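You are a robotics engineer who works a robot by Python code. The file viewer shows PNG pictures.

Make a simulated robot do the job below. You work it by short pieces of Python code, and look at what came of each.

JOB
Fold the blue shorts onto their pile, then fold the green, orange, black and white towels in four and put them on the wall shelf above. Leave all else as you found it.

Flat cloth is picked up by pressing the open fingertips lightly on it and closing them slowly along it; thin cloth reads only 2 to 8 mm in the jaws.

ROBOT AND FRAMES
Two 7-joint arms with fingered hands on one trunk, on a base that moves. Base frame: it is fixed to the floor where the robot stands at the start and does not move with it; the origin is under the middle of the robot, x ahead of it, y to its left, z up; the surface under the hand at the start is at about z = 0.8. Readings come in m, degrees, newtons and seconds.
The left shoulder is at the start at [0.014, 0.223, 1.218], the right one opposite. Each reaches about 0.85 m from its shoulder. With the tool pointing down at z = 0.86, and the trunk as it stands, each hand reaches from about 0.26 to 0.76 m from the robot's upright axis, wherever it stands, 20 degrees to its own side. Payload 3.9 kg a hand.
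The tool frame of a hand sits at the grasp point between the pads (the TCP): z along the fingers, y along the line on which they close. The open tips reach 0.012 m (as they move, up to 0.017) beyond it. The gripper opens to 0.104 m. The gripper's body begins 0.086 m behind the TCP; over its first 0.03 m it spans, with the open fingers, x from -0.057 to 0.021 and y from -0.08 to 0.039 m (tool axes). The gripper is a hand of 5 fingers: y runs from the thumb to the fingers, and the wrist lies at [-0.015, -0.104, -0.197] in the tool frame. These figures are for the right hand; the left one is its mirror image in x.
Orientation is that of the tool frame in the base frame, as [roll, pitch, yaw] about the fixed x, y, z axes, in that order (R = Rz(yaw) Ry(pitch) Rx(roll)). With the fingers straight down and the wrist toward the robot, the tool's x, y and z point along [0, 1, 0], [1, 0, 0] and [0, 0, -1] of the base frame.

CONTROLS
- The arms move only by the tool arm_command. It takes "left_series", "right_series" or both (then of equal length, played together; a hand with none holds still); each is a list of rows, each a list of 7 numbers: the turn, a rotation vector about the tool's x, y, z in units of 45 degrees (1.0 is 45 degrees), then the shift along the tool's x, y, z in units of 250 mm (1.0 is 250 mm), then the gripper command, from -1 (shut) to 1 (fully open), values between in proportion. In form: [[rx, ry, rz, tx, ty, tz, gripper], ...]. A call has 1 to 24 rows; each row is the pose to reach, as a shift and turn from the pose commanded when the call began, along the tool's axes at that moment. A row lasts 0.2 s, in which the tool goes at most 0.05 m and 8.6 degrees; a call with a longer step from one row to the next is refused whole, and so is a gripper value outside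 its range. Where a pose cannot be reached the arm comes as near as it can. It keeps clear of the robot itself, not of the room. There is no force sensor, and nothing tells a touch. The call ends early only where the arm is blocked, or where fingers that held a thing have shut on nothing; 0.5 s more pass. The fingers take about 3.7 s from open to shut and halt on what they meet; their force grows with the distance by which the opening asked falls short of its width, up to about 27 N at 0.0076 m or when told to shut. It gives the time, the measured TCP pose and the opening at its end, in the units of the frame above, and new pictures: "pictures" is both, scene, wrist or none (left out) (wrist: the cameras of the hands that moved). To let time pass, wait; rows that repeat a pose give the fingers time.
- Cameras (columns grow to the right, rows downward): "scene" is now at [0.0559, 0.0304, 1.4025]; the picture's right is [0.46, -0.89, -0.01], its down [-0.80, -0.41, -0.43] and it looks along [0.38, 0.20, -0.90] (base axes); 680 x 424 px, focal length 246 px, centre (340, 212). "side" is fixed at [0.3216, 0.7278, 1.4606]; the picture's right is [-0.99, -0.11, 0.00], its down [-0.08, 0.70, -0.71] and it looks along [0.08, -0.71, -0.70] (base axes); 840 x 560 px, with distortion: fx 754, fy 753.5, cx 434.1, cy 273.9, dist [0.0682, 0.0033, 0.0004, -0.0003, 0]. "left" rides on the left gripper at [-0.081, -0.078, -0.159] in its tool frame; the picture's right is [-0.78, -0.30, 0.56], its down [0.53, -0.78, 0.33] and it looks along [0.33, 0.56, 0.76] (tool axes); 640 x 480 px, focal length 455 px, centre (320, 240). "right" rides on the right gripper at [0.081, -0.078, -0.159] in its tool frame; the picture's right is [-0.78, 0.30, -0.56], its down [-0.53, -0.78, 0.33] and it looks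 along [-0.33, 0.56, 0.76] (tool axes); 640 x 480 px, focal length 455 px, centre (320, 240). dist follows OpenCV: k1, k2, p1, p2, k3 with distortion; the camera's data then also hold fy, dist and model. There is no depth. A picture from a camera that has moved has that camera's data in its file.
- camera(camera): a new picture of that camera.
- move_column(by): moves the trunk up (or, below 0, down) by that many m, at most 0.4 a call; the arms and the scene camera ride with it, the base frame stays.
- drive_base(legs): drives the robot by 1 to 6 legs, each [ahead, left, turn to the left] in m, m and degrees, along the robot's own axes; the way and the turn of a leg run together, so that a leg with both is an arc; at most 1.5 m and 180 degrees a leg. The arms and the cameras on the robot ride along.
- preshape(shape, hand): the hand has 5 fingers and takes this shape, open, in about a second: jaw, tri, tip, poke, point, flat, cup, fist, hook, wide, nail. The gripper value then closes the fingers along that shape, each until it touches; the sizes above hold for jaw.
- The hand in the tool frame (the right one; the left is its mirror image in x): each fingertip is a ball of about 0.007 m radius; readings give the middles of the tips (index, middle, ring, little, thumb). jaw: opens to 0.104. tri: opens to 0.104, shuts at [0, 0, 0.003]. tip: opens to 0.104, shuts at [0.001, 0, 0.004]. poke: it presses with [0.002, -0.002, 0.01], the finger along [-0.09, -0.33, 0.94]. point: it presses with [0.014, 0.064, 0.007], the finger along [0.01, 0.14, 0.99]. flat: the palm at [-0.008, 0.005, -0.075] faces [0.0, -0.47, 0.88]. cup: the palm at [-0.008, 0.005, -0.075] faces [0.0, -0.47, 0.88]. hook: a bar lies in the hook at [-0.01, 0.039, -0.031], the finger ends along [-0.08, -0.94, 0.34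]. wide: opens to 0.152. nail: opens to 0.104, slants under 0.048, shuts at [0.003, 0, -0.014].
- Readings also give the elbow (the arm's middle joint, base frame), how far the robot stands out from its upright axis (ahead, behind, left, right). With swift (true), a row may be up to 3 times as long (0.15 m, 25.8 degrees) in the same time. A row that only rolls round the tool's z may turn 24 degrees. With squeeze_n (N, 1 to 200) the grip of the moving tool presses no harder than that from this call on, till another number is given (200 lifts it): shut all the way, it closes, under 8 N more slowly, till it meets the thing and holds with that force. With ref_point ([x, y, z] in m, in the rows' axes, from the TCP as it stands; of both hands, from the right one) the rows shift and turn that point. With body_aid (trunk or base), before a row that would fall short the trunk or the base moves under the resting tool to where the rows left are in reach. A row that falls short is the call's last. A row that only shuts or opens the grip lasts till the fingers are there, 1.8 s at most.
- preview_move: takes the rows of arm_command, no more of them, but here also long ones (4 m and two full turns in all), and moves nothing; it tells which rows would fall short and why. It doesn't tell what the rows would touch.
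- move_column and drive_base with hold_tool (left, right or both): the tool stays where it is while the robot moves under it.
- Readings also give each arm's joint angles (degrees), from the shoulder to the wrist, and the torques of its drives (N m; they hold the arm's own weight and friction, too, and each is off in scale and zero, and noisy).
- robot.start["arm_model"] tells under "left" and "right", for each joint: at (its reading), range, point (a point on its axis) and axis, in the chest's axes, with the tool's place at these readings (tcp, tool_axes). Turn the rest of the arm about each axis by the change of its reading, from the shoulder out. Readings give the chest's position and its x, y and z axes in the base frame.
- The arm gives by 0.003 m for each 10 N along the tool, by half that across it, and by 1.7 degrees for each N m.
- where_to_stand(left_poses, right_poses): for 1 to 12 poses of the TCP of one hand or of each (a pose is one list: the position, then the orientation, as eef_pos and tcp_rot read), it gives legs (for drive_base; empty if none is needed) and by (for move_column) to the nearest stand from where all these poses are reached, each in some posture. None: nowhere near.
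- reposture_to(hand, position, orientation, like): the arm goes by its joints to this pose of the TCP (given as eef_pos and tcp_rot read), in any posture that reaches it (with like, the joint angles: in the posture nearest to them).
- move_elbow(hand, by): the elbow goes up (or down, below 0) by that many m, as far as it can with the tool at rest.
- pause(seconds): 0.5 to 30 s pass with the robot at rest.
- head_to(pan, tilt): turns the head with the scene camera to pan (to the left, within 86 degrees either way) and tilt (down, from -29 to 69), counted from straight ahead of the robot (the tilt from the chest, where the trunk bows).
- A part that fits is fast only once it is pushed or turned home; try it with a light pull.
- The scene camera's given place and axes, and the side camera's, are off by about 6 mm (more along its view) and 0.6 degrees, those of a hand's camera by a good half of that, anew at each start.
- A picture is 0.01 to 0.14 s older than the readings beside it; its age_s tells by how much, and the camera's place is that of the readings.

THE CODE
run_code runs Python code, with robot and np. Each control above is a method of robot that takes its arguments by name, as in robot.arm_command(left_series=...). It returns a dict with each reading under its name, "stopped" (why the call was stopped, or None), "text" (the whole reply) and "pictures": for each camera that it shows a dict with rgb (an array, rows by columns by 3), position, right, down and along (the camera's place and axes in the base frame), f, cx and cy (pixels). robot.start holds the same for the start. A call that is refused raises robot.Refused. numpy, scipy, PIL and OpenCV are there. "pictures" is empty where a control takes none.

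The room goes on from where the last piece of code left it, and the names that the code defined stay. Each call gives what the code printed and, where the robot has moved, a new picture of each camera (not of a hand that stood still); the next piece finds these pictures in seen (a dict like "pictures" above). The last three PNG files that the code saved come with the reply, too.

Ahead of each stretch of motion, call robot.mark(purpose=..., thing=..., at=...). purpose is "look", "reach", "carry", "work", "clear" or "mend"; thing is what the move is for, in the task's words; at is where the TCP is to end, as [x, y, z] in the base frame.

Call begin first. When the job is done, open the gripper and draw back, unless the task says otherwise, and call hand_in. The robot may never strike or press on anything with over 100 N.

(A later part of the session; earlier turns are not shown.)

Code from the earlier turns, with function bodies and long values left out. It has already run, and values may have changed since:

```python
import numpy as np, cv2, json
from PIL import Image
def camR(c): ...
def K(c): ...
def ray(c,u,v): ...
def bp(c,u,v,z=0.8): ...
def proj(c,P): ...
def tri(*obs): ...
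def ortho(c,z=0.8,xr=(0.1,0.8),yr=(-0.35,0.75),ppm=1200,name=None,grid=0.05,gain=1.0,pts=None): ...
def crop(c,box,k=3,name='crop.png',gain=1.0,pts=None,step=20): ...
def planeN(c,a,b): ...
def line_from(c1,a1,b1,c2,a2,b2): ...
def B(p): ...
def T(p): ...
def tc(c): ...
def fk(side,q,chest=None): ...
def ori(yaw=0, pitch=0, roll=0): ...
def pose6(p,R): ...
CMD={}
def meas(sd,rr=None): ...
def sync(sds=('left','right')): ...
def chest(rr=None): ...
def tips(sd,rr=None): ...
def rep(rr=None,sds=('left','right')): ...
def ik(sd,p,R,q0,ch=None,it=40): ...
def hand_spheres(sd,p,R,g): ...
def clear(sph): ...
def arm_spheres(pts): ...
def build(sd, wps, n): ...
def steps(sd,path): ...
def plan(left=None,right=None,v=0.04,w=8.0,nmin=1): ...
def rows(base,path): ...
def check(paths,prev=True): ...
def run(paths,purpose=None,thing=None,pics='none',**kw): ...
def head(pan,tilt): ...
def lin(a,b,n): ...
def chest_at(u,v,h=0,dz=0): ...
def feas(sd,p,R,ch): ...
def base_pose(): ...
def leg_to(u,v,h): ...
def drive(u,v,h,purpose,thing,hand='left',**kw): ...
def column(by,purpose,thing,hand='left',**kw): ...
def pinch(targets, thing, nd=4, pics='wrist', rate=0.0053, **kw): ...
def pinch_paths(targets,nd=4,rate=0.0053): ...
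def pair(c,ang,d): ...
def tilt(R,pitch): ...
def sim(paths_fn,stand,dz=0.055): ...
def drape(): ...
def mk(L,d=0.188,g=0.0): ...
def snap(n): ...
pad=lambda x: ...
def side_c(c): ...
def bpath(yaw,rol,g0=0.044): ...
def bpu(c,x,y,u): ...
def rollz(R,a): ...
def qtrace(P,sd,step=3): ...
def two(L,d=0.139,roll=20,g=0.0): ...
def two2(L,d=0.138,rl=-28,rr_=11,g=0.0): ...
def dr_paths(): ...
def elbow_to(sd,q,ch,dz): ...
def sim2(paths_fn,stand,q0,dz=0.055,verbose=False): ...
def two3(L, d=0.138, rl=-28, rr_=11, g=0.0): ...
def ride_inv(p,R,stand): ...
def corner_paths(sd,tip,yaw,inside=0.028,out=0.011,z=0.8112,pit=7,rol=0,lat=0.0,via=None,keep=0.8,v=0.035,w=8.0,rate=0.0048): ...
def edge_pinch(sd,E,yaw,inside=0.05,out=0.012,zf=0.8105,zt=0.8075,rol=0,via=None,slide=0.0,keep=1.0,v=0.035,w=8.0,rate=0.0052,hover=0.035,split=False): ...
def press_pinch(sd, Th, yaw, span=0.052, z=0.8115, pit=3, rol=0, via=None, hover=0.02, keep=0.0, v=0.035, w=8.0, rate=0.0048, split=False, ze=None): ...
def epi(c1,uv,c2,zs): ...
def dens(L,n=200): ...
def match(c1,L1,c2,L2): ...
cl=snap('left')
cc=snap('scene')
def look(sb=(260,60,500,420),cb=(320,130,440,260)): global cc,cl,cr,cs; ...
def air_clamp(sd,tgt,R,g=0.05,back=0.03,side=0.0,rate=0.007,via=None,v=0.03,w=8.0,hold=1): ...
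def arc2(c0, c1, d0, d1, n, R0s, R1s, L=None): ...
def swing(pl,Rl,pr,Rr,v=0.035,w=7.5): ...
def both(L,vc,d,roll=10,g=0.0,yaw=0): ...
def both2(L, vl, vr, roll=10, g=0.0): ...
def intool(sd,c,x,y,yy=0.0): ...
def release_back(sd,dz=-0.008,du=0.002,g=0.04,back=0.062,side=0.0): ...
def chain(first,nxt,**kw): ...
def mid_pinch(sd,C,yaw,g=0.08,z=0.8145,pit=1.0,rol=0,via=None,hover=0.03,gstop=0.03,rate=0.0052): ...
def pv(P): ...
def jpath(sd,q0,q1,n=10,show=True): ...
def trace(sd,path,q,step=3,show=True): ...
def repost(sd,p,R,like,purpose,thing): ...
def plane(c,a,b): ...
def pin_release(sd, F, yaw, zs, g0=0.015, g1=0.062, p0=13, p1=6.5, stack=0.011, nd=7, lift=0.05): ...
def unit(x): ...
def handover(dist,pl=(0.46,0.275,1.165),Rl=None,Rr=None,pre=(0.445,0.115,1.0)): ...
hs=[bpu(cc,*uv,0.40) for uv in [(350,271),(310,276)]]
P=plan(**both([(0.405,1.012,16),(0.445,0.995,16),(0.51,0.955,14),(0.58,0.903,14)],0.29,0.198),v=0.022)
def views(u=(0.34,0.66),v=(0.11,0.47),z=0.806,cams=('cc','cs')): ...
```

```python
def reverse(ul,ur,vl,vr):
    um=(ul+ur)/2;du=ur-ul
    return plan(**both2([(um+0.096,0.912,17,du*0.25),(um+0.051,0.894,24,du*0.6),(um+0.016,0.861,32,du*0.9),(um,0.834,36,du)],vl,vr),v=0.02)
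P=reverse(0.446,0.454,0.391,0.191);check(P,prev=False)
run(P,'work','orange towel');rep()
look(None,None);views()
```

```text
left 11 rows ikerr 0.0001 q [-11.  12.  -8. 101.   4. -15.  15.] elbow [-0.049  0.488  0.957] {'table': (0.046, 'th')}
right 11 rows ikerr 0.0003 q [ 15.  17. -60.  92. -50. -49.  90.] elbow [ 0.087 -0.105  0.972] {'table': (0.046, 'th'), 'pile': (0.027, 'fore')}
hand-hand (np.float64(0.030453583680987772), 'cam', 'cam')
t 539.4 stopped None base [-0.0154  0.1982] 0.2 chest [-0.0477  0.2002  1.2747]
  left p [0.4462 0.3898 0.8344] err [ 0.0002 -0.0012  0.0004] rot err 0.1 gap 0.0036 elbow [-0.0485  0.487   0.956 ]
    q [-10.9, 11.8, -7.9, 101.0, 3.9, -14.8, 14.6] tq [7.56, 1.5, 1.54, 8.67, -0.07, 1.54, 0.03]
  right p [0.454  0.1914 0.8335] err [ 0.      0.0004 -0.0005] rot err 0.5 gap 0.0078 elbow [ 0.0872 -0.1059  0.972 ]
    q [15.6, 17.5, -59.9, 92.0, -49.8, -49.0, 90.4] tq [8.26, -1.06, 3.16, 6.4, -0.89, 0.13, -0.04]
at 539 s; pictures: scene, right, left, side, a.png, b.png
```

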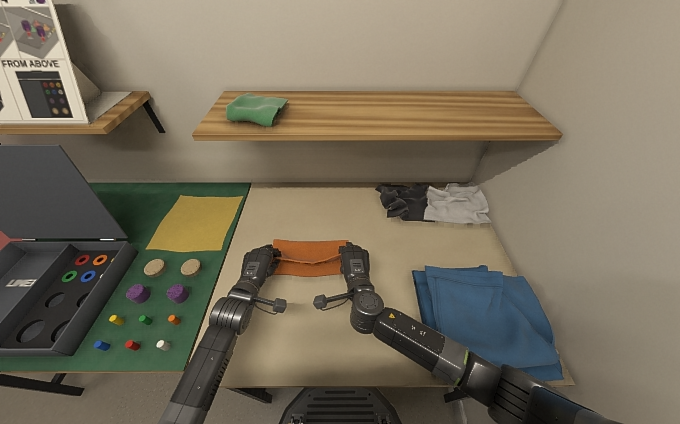

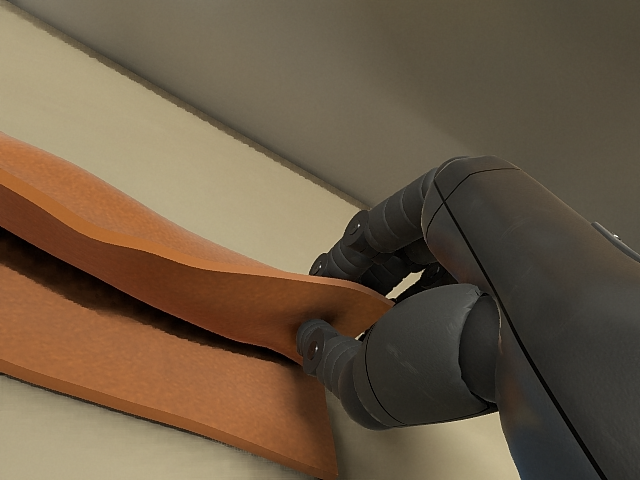

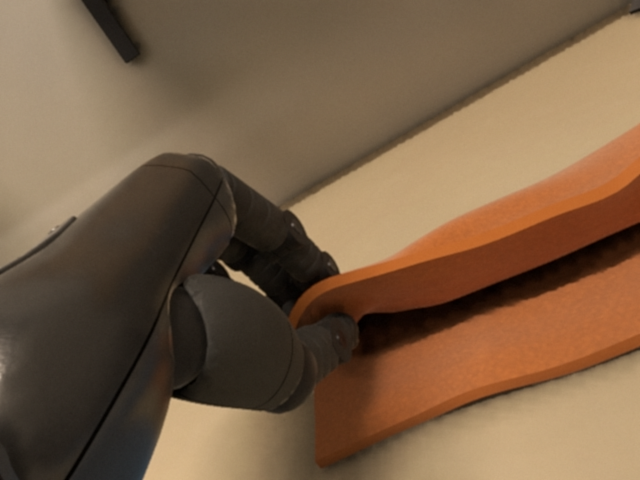

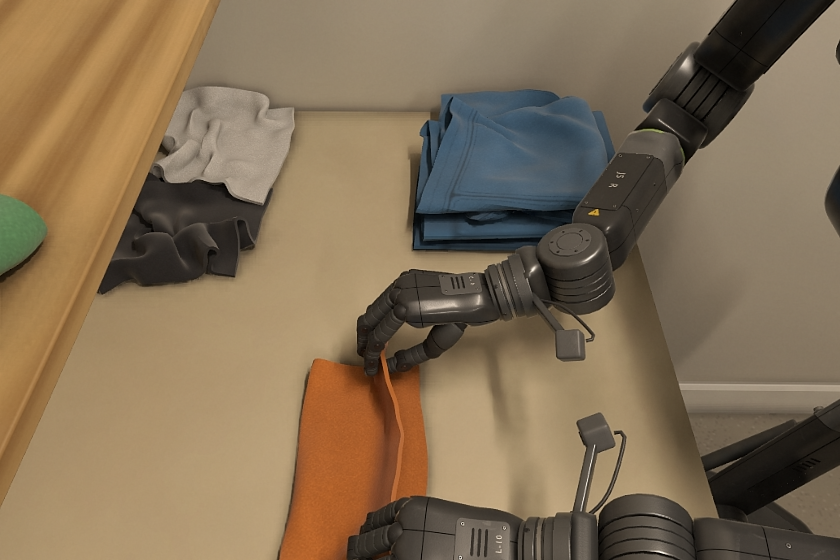

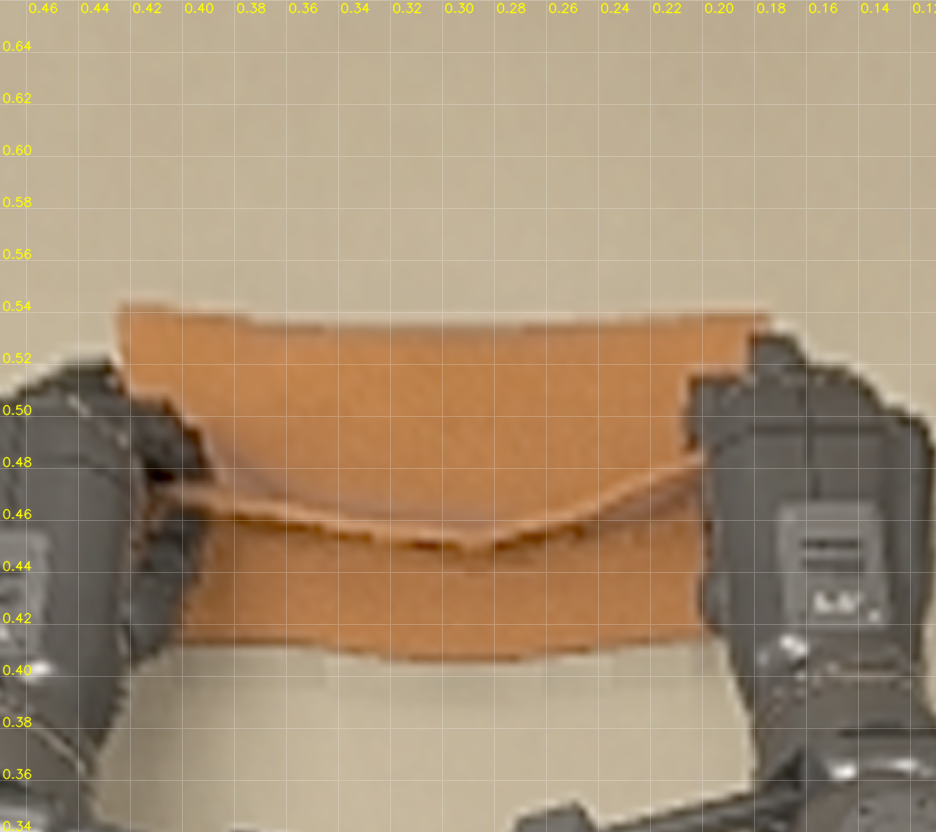

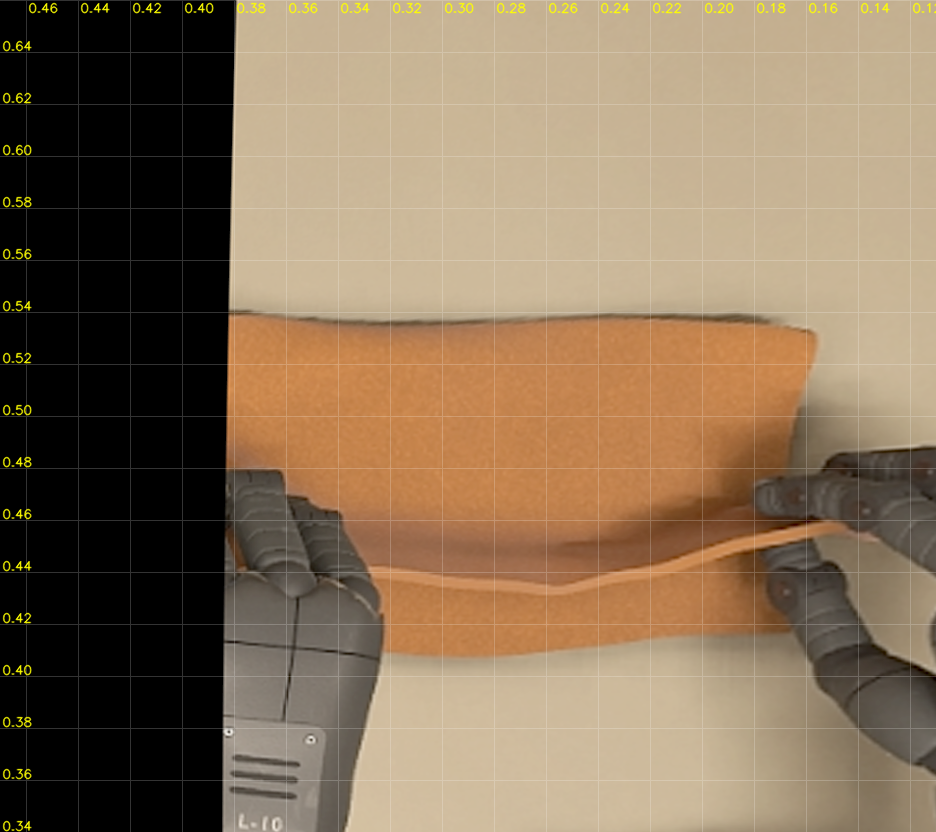

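```python
P0={'left':release_back('left',side=0.004,back=0.068,du=-0.005,dz=-0.006),'right':release_back('right',side=-0.004,back=0.07,du=0.001,dz=-0.006)}
def after_fold(C):
    return plan(left=[((C[0]-0.075,C[1]+0.10,0.895),ori(-3,14,0),0.058),((C[0]-0.04,C[1]+0.06,0.915),ori(-45,-2,8),0.07),((C[0]-0.008,C[1]+0.015,0.895),ori(-86,0,4),0.08)],
                right=[((0.40,0.15,0.90),ori(3,24,10),0.055),((0.44,0.08,0.94),ori(0,15,6),0.06),((0.47,0.03,0.95),ori(-5,12,4),0.064)],v=0.035)
P=chain(P0,lambda:after_fold((0.47,0.293)))
check(P,prev=True);qtrace(P,'left',3);qtrace(P,'right',5)
```

```text
left 27 rows ikerr 0.0001 q [ 35.  21. -30.  83.  64. -82. -60.] elbow [0.183 0.53  1.032] {'table': (0.04, 'th')}
right 27 rows ikerr 0.0002 q [ 31.  39. -47. 116.  10. -75.  60.] elbow [ 0.139 -0.217  1.055] {'table': (0.04, 'th'), 'wall': (0.061, 'elbow'), 'pile': (0.025, 'fore')}
hand-hand (np.float64(0.03270007434460888), 'cam', 'cam')
preview: every row is in reach
left fingertips at the last pose, as now bent (base frame): [[0.42, 0.347, 0.891], [0.435, 0.353, 0.893], [0.451, 0.36, 0.897], [0.465, 0.36, 0.911], [0.42, 0.361, 0.894]]
right fingertips at the last pose, as now bent (base frame): [[0.474, 0.091, 0.948], [0.473, 0.074, 0.947], [0.47, 0.058, 0.948], [0.47, 0.042, 0.959], [0.461, 0.084, 0.948]]
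    [-12, 12, -8, 100, 4, -14, 15]
    [-14, 12, -7, 103, 4, -14, 15]
    [-16, 12, -7, 106, 4, -15, 15]
    [-20, 13, -6, 115, 3, -23, 15]
    [-12, 12, -8, 123, 2, -53, 13]
    [0, 19, -12, 122, 14, -70, 4]
    [15, 24, -20, 114, 30, -78, -11]
    [25, 25, -25, 102, 47, -79, -30]
    [32, 23, -28, 90, 59, -81, -50]
    [35, 21, -30, 83, 64, -82, -60]
    [16, 17, -60, 90, -51, -48, 92]
    [14, 19, -60, 95, -51, -51, 90]
    [11, 23, -61, 107, -44, -56, 82]
    [18, 31, -57, 119, -17, -65, 69]
    [27, 36, -51, 120, 3, -73, 62]
    [30, 38, -47, 116, 10, -75, 60]
    [31, 39, -47, 116, 10, -75, 60]
at 539 s; pictures: scene, side
```

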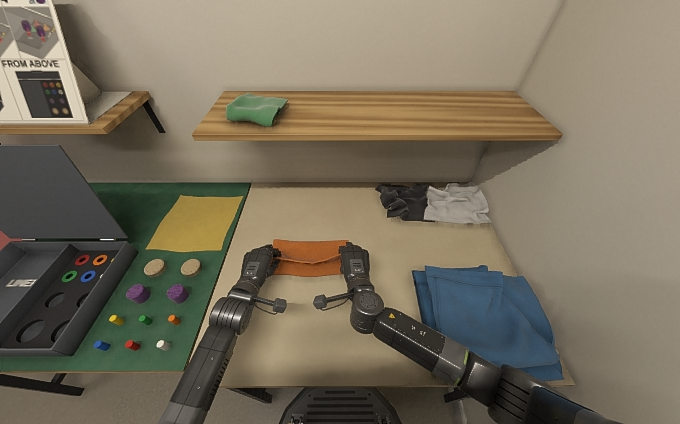

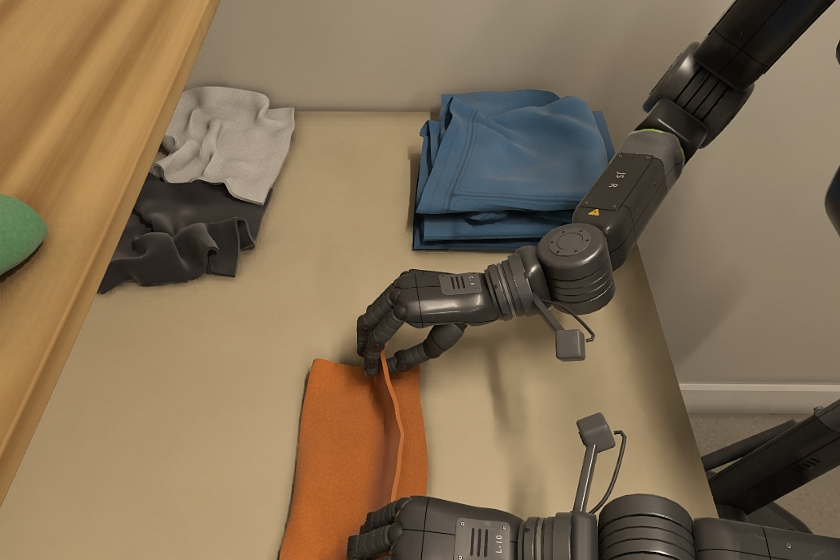

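```python
run(P,'clear','orange towel');rep()
look(None,None);views(cams=('cc','cl','cs'))
```

```text
t 547.4 stopped None base [-0.0154  0.1982] 0.2 chest [-0.046   0.1993  1.2745]
  left p [0.4614 0.307  0.8945] err [-0.0006 -0.001  -0.0005] rot err 0.1 gap 0.0818 elbow [0.1836 0.5342 1.032 ]
    q [35.0, 21.6, -30.8, 83.8, 64.4, -81.9, -59.0] tq [18.99, 2.29, 4.81, 6.81, 0.85, 0.67, -0.02]
  right p [0.4704 0.0296 0.9481] err [ 0.0004 -0.0004 -0.0019] rot err 0.3 gap 0.0633 elbow [ 0.1395 -0.2178  1.055 ]
    q [30.8, 38.8, -46.8, 115.9, 10.3, -75.4, 60.3] tq [10.49, 2.86, 5.25, 4.2, -0.8, 0.56, -0.06]
at 547 s; pictures: scene, right, left, side, a.png, b.png, c.png
```

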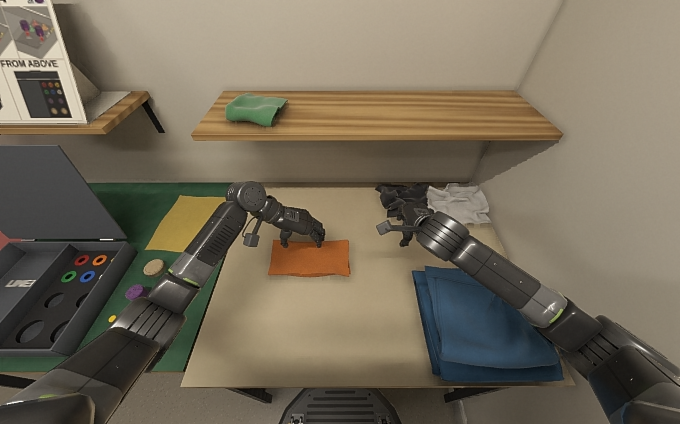

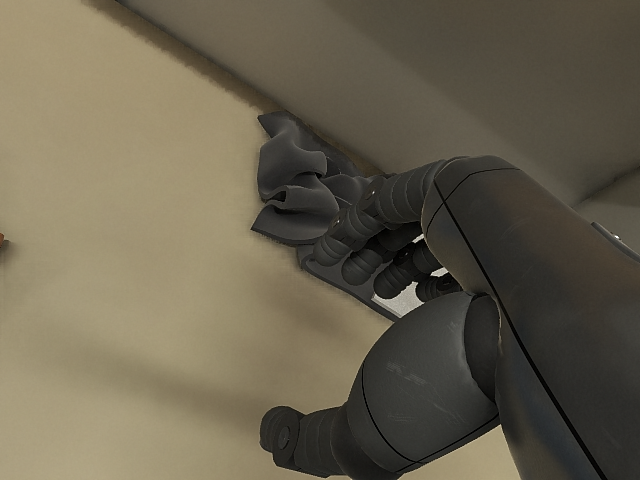

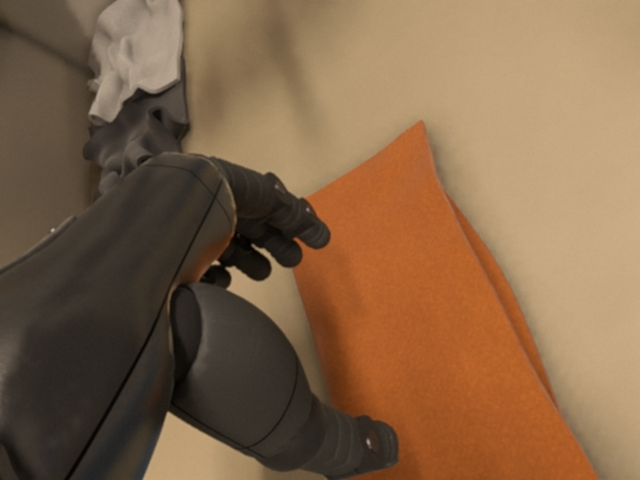

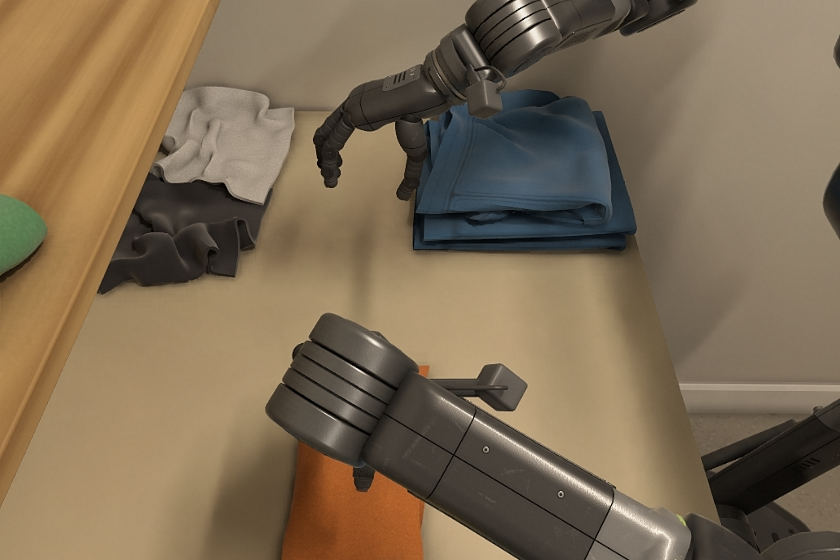

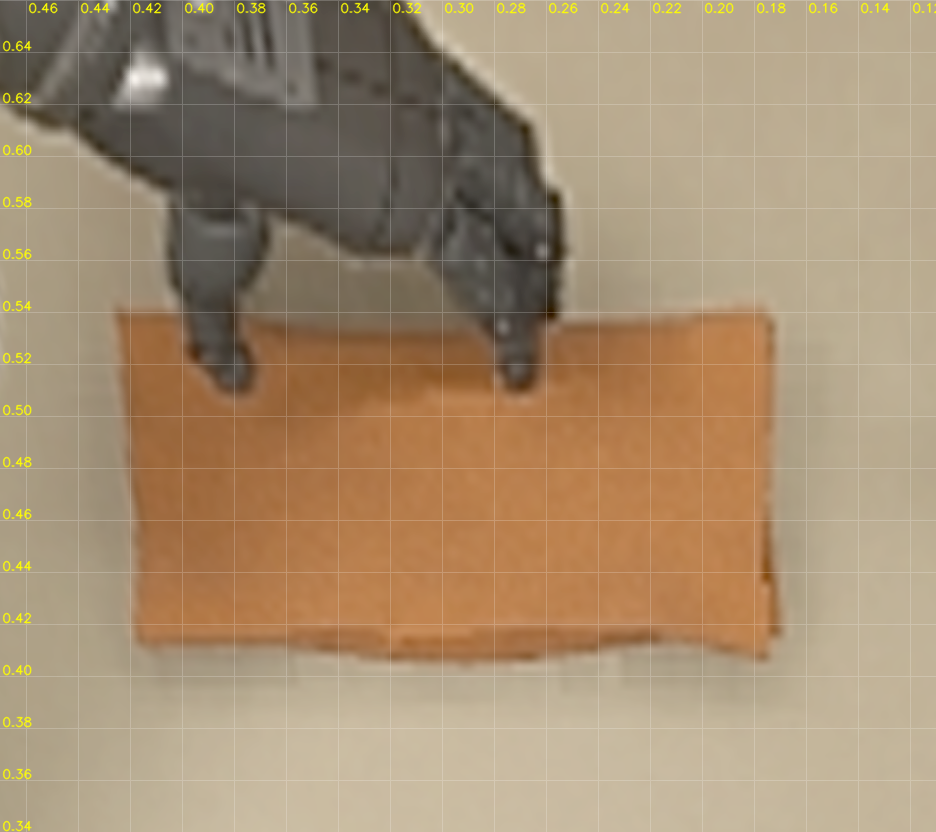

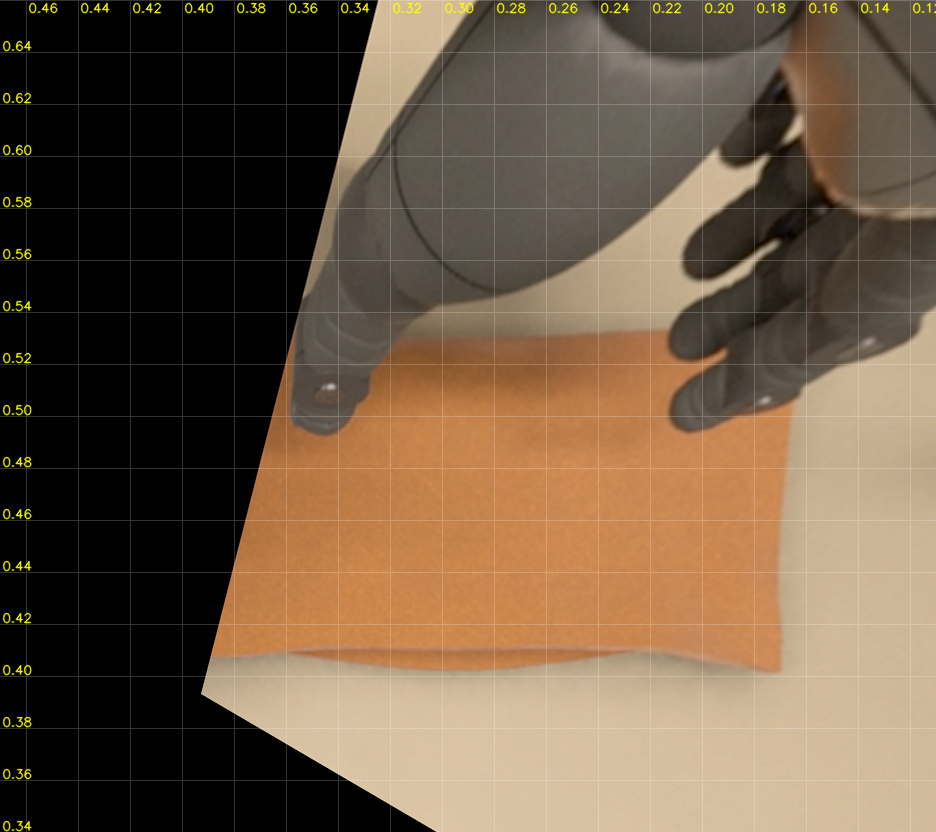

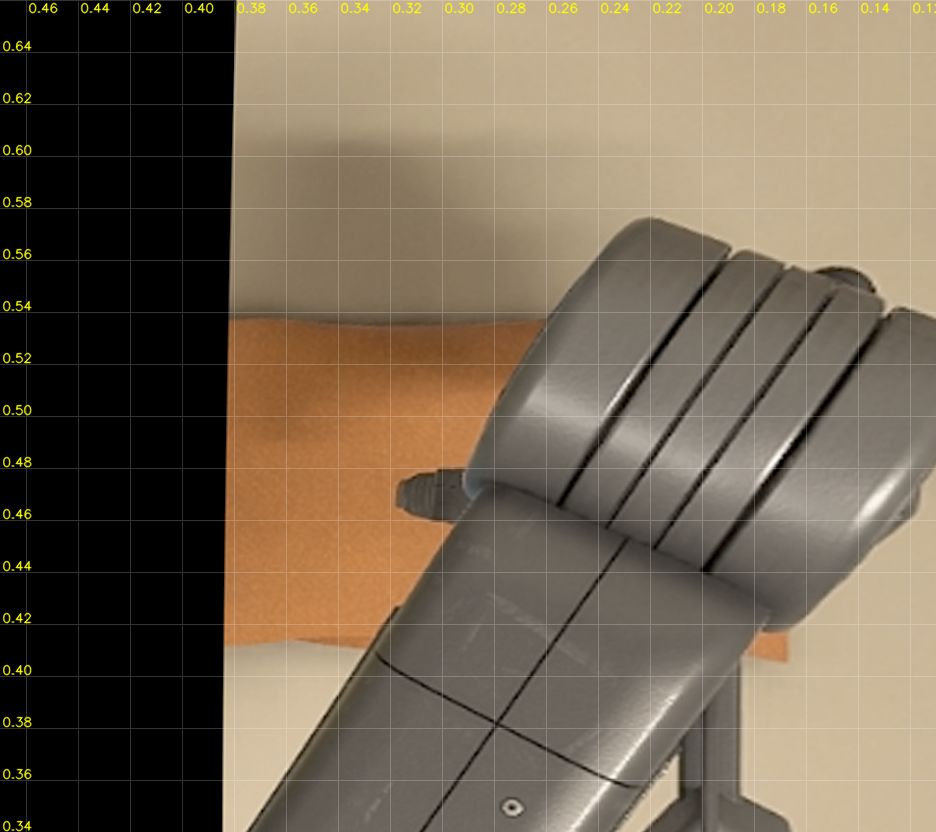

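```python
P=mid_pinch('left',(0.466,0.295),-90,rol=1,gstop=0.03,hover=0.025)
a=P[-1];b=(a[0]+[0,0,0.001],a[1],0.0);P={'left':P+lin(a,b,5)+[b]}
check(P,prev=False)
run(P,'reach','orange towel',squeeze_n=12);rep(sds=['left'])
look(None,None);ortho(cc,0.807,(0.35,0.61),(0.15,0.43),3200,'a.png',grid=0.02,gain=1.5,pts=[meas('left')[0]]);
```

```text
left 21 rows ikerr 0.0002 q [ 36.  16. -33.  65.  66. -77. -73.] elbow [0.192 0.502 1.027] {'table': (0.047, 'f')}
t 553.5 stopped None base [-0.0154  0.1982] 0.2 chest [-0.0465  0.1989  1.2745]
  left p [0.4663 0.2927 0.8174] err [ 0.0003 -0.0023  0.0019] rot err 0.4 gap 0.0182 elbow [0.191  0.5032 1.027 ]
    q [35.7, 16.1, -33.2, 65.9, 66.4, -76.6, -73.1] tq [16.78, 2.95, 3.38, 4.98, 0.11, 0.17, 0.03]
at 554 s; pictures: scene, left, side, a.png
```

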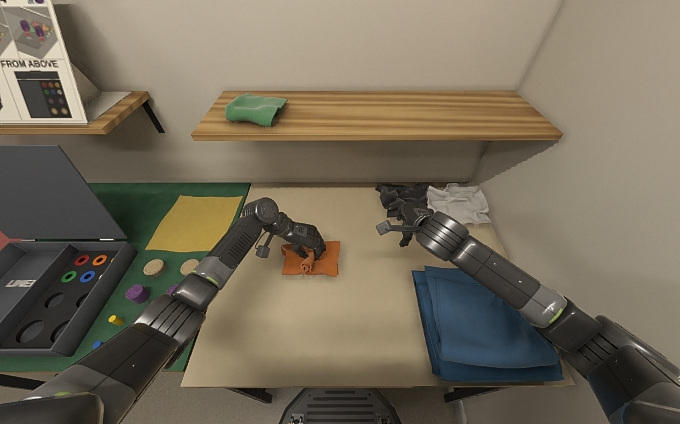

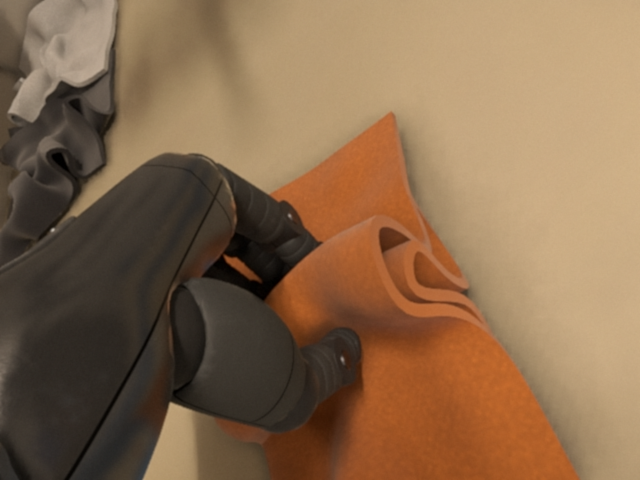

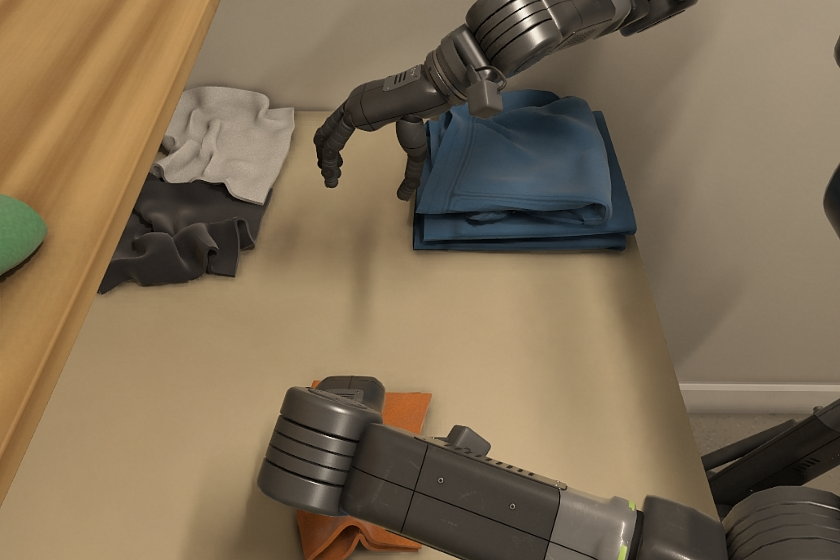

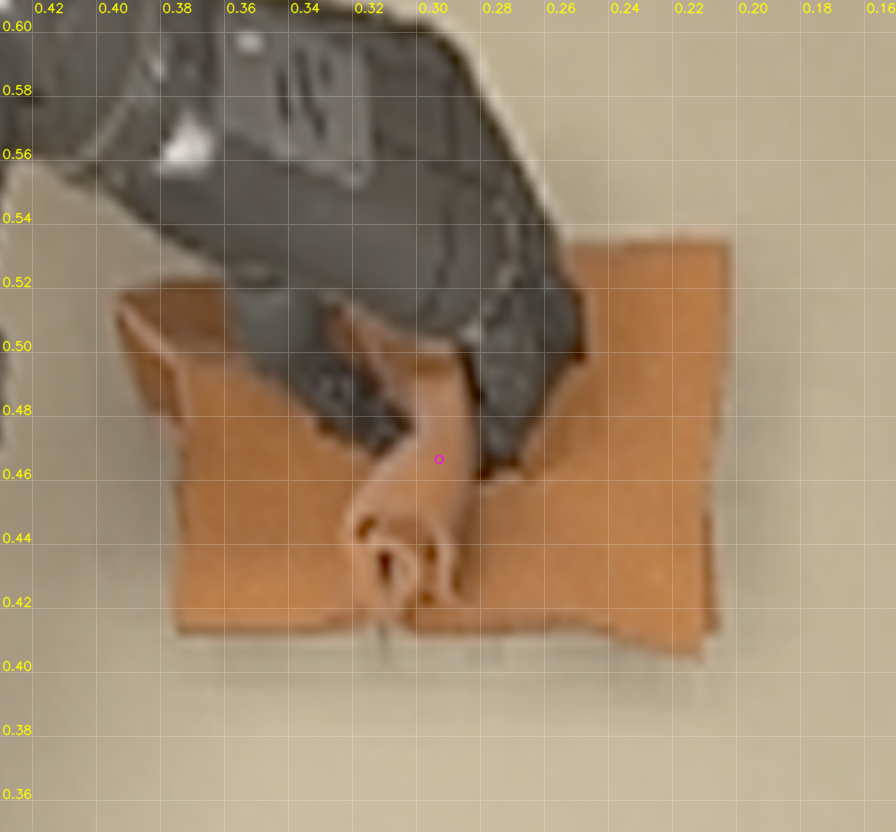

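```python
def to_shelf(sd,vs,yaw=0,u_far=0.755,roll=6):
    p=CMD[sd][0];s=1 if sd=='left' else -1;y0=-90*s
    W=[(p+[-0.002,0,0.075],ori(y0+3*s,0,0),0.0),((0.46,p[1]*0.8+vs*0.2,1.01),ori(y0*0.65,8,8*s),0.0),((0.46,p[1]*0.5+vs*0.5,1.15),ori(y0*0.3+yaw*0.5,25,6*s),0.0),((0.49,p[1]*0.25+vs*0.75,1.255),ori(y0*0.08+yaw,40,4*s),0.0),
       ((0.57,vs+0.005*s,1.308),ori(yaw,46,roll*s),0.0),((0.68,vs,1.308),ori(yaw,48,roll*s),0.0),((u_far,vs,1.287),ori(yaw,48,roll*s),0.0)]
    return plan(**{sd:W},v=0.04)
def drag_shelf(sd,v0,v1,yaw=0,u0=0.755,u1=0.660,roll=6):
    s=1 if sd=='left' else -1
    return plan(**{sd:[((u0+(u1-u0)*a,v0+(v1-v0)*a,z),ori(yaw,48,roll*s*(1-a)),0.0) for a,z in [(0.2,1.274),(0.51,1.249),(0.82,1.22),(1.0,1.204)]]},v=0.015)
P=to_shelf('left',0.195,yaw=-8);check(P);qtrace(P,'left',4)
Pd=chain(P,lambda:drag_shelf('left',0.195,0.25,yaw=-6));check(Pd,prev=False)
```

```text
left 26 rows ikerr 0.0000 q [ 75.  -8. -32.  51. -13. -45.  35.] elbow [0.309 0.364 1.209] {'table': (0.065, 'f'), 'shelf': (0.068, 'wrist')}
preview: every row is in reach
left fingertips at the last pose, as now bent (base frame): [[0.739, 0.274, 1.296], [0.739, 0.291, 1.299], [0.734, 0.307, 1.299], [0.724, 0.32, 1.309], [0.72, 0.279, 1.279]]
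    [36, 17, -33, 68, 66, -78, -70]
    [36, 21, -30, 87, 63, -82, -50]
    [33, 20, -26, 111, 44, -81, -16]
    [40, 10, -27, 126, 18, -92, 13]
    [55, -1, -33, 115, -7, -91, 25]
    [65, -4, -33, 85, -12, -69, 30]
    [73, -7, -32, 57, -13, -50, 34]
    [75, -8, -32, 51, -13, -45, 35]
left 38 rows ikerr 0.0003 q [ 50.   5. -31.  90. -10. -55.  33.] elbow [0.255 0.441 1.08 ] {'table': (0.065, 'f'), 'shelf': (0.032, 'th')}
at 554 s; pictures: scene, side
```

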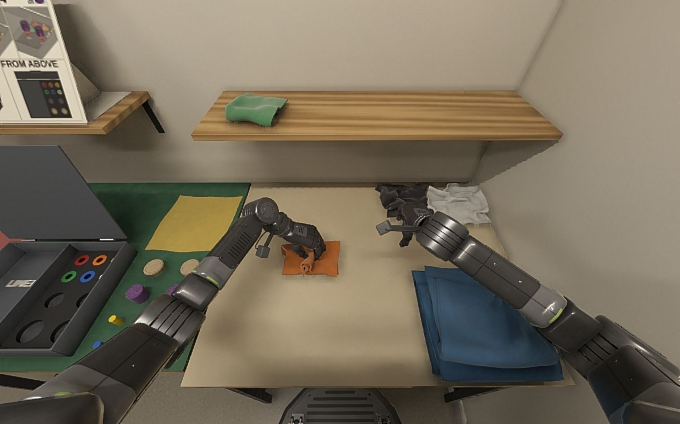

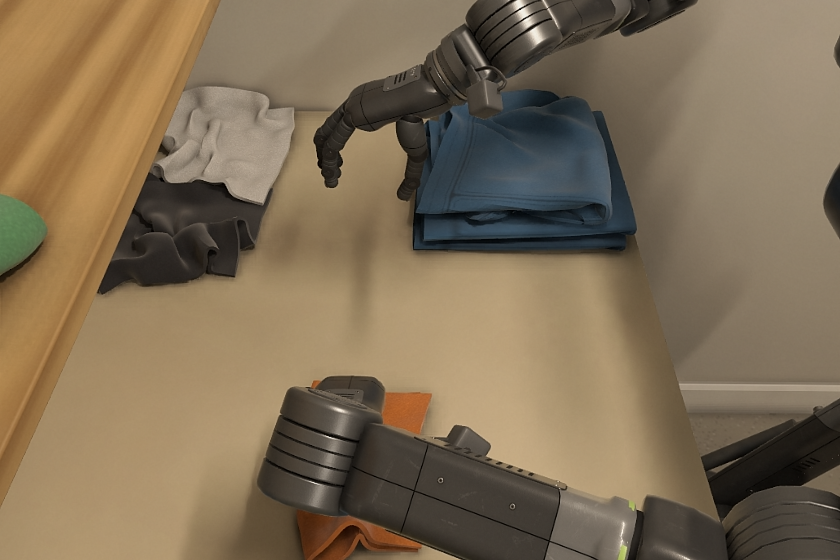

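```python
run(P,'carry','orange towel');rep(sds=['left'])
look(None,cb=(260,20,420,150));Image.fromarray(cl['rgb']).save('b.png')
```

```text
t 560.6 stopped None base [-0.0154  0.1982] 0.2 chest [-0.0448  0.1982  1.2749]
  left p [0.7535 0.1923 1.2871] err [-0.0015 -0.0027  0.0001] rot err 0.1 gap 0.0126 elbow [0.3178 0.3997 1.236 ]
    q [80.9, -1.4, -51.4, 51.9, -3.0, -47.9, 48.8] tq [28.15, -1.03, 4.76, 5.55, -0.94, 1.08, 0.01]
at 561 s; pictures: scene, left, side, c.png, b.png
```

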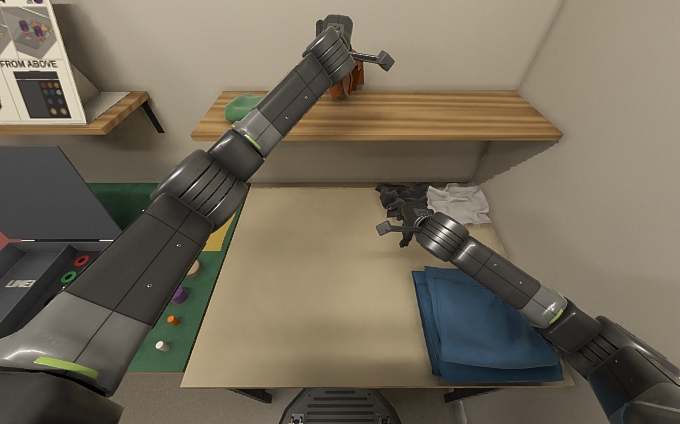

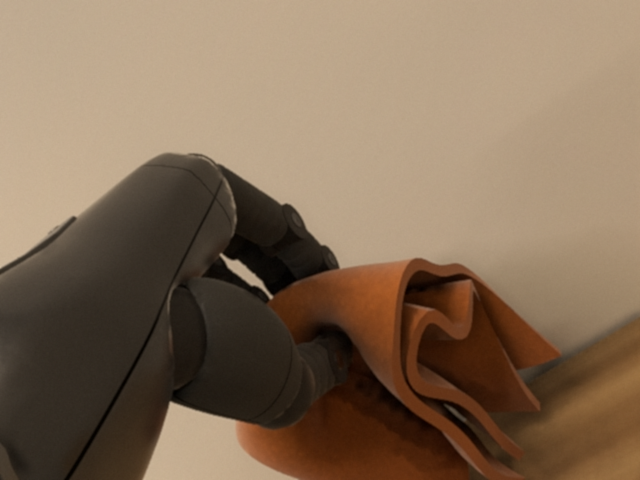

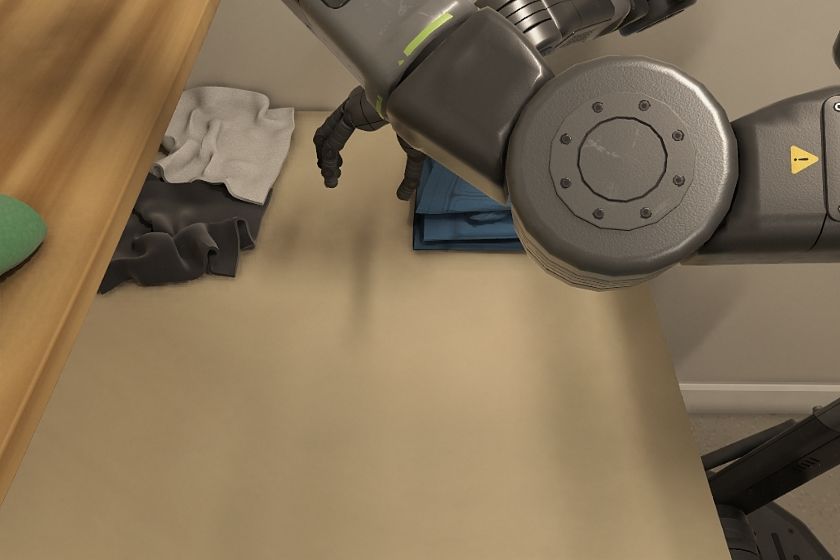

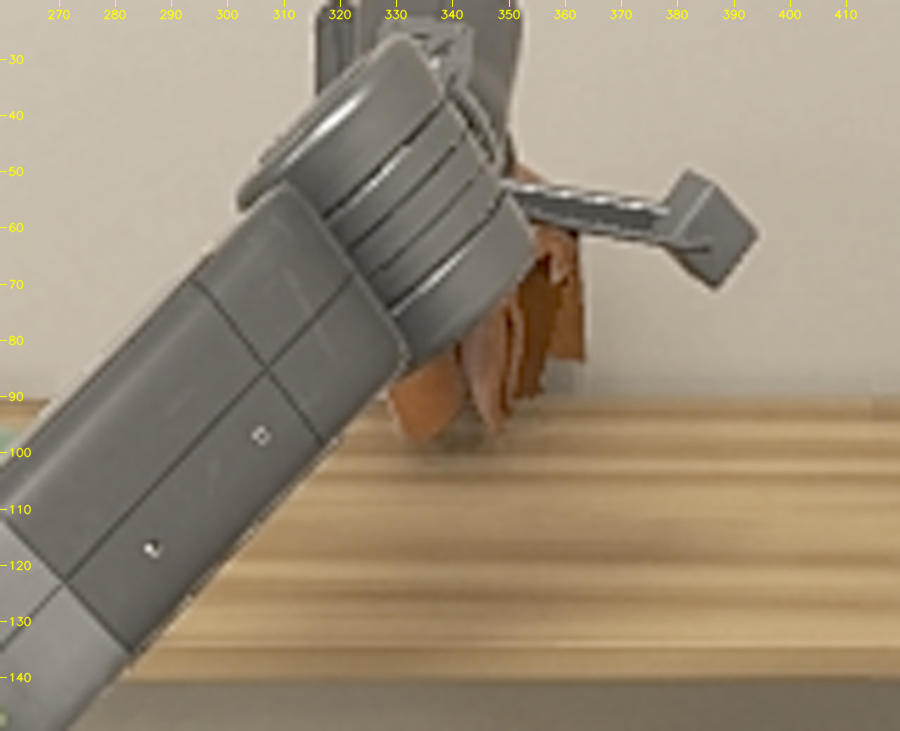

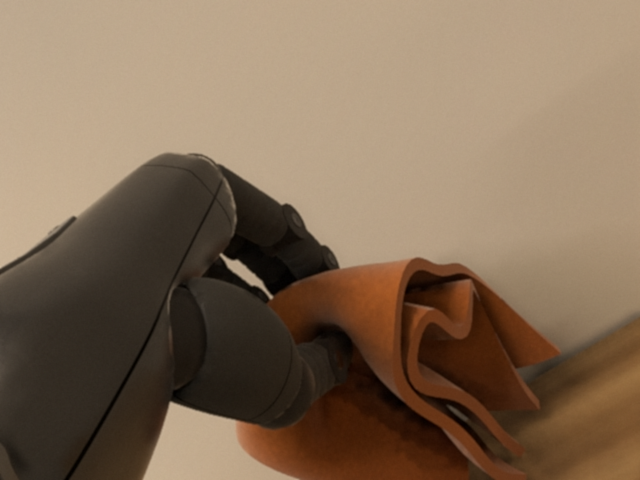

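```python
P=drag_shelf('left',0.195,0.235,yaw=-5,u1=0.657)
run(P,'carry','orange towel');rep(sds=['left'])
look(None,cb=(260,50,400,160));Image.fromarray(cl['rgb']).save('b.png')
```

```text
t 563.7 stopped None base [-0.0154  0.1982] 0.2 chest [-0.0454  0.199   1.2746]
  left p [0.6554 0.2335 1.2043] err [-0.0016 -0.0015  0.0003] rot err 0.3 gap 0.0126 elbow [0.2792 0.4908 1.13  ]
    q [61.0, 14.7, -51.0, 90.4, -8.1, -60.3, 54.7] tq [24.38, -1.11, 5.99, 4.7, -1.16, 0.85, 0.06]
at 564 s; pictures: scene, left, side, c.png, b.png
```

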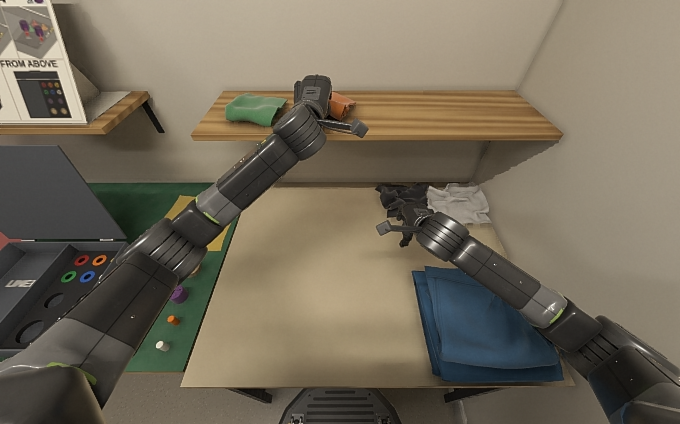

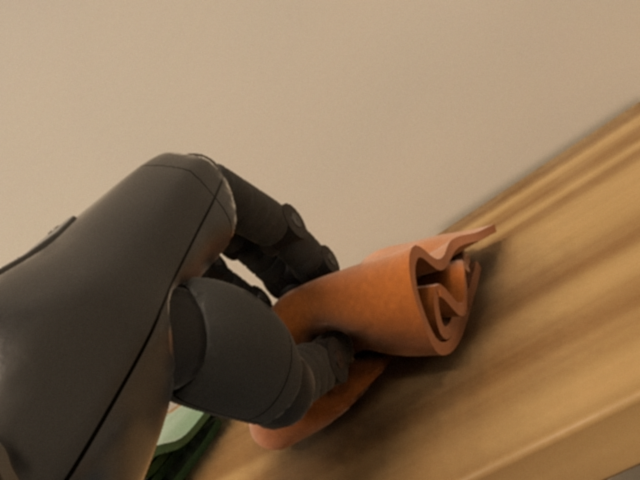

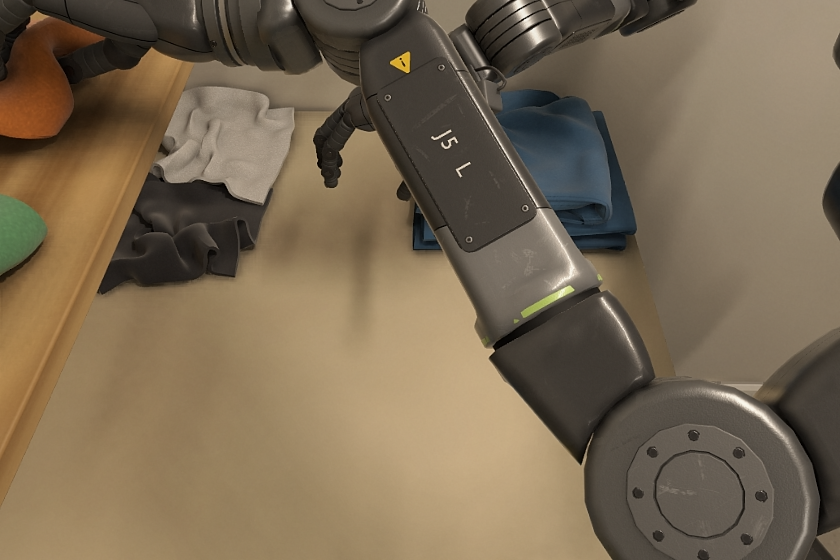

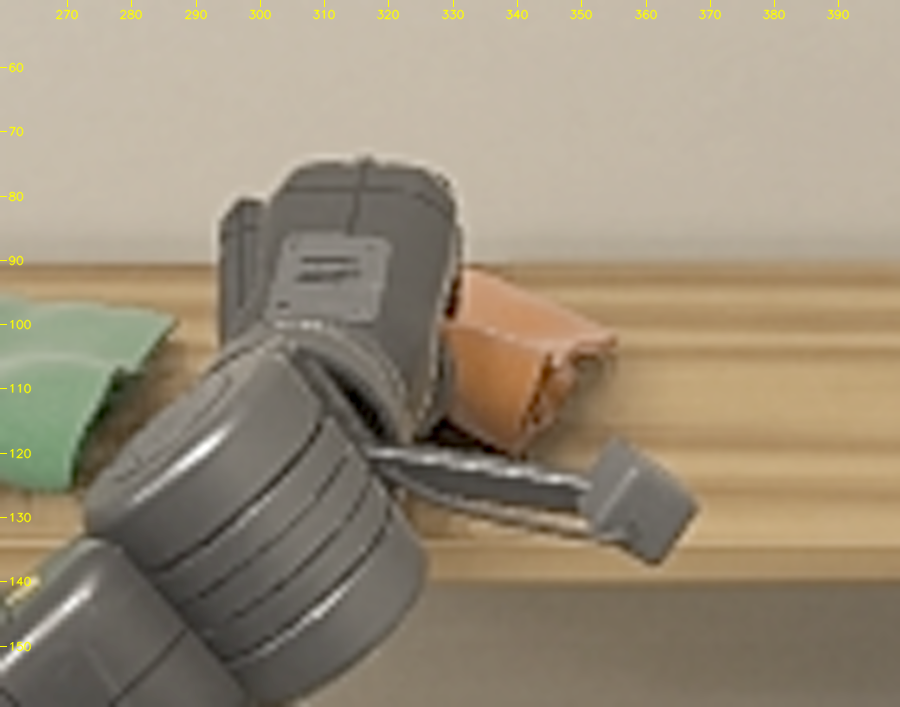

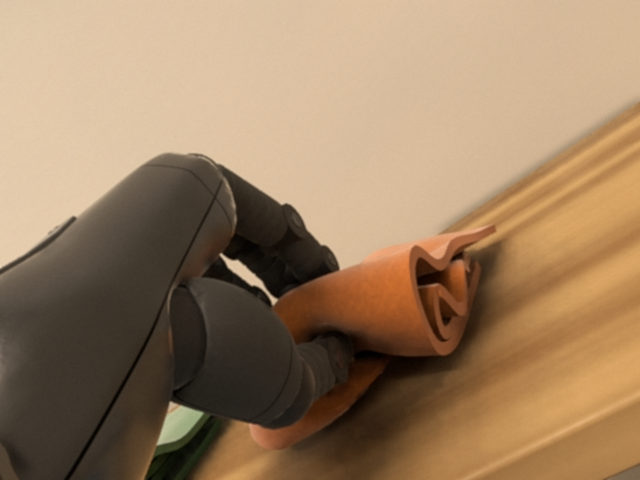

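```python
import inspect
PP=pin_release('left',(0.672,0.235),-3,1.1712)
print(len(PP))
for p in PP: print(p if not isinstance(p,tuple) else [np.round(x,3) if np.ndim(x)<2 else '' for x in p])
look()
```

```text
15
[array([0.657, 0.235, 1.203]), '', np.float64(0.0)]
[array([0.657, 0.235, 1.2  ]), '', np.float64(0.0)]
[array([0.657, 0.235, 1.198]), '', np.float64(0.0)]
[array([0.657, 0.235, 1.196]), '', np.float64(0.0)]
[array([0.657, 0.236, 1.193]), '', np.float64(0.0)]
[array([0.657, 0.236, 1.191]), '', np.float64(0.0)]
[array([0.657, 0.236, 1.19 ]), '', np.float64(0.0)]
[array([0.654, 0.236, 1.189]), '', np.float64(0.021)]
[array([0.651, 0.236, 1.189]), '', np.float64(0.027)]
[array([0.648, 0.236, 1.189]), '', np.float64(0.033)]
[array([0.645, 0.236, 1.189]), '', np.float64(0.038)]
[array([0.642, 0.237, 1.19 ]), '', np.float64(0.044)]
[array([0.639, 0.237, 1.189]), '', np.float64(0.05)]
[array([0.636, 0.237, 1.189]), '', np.float64(0.056)]
[array([0.633, 0.237, 1.189]), '', np.float64(0.062)]
at 564 s; pictures: a.png, c.png
```

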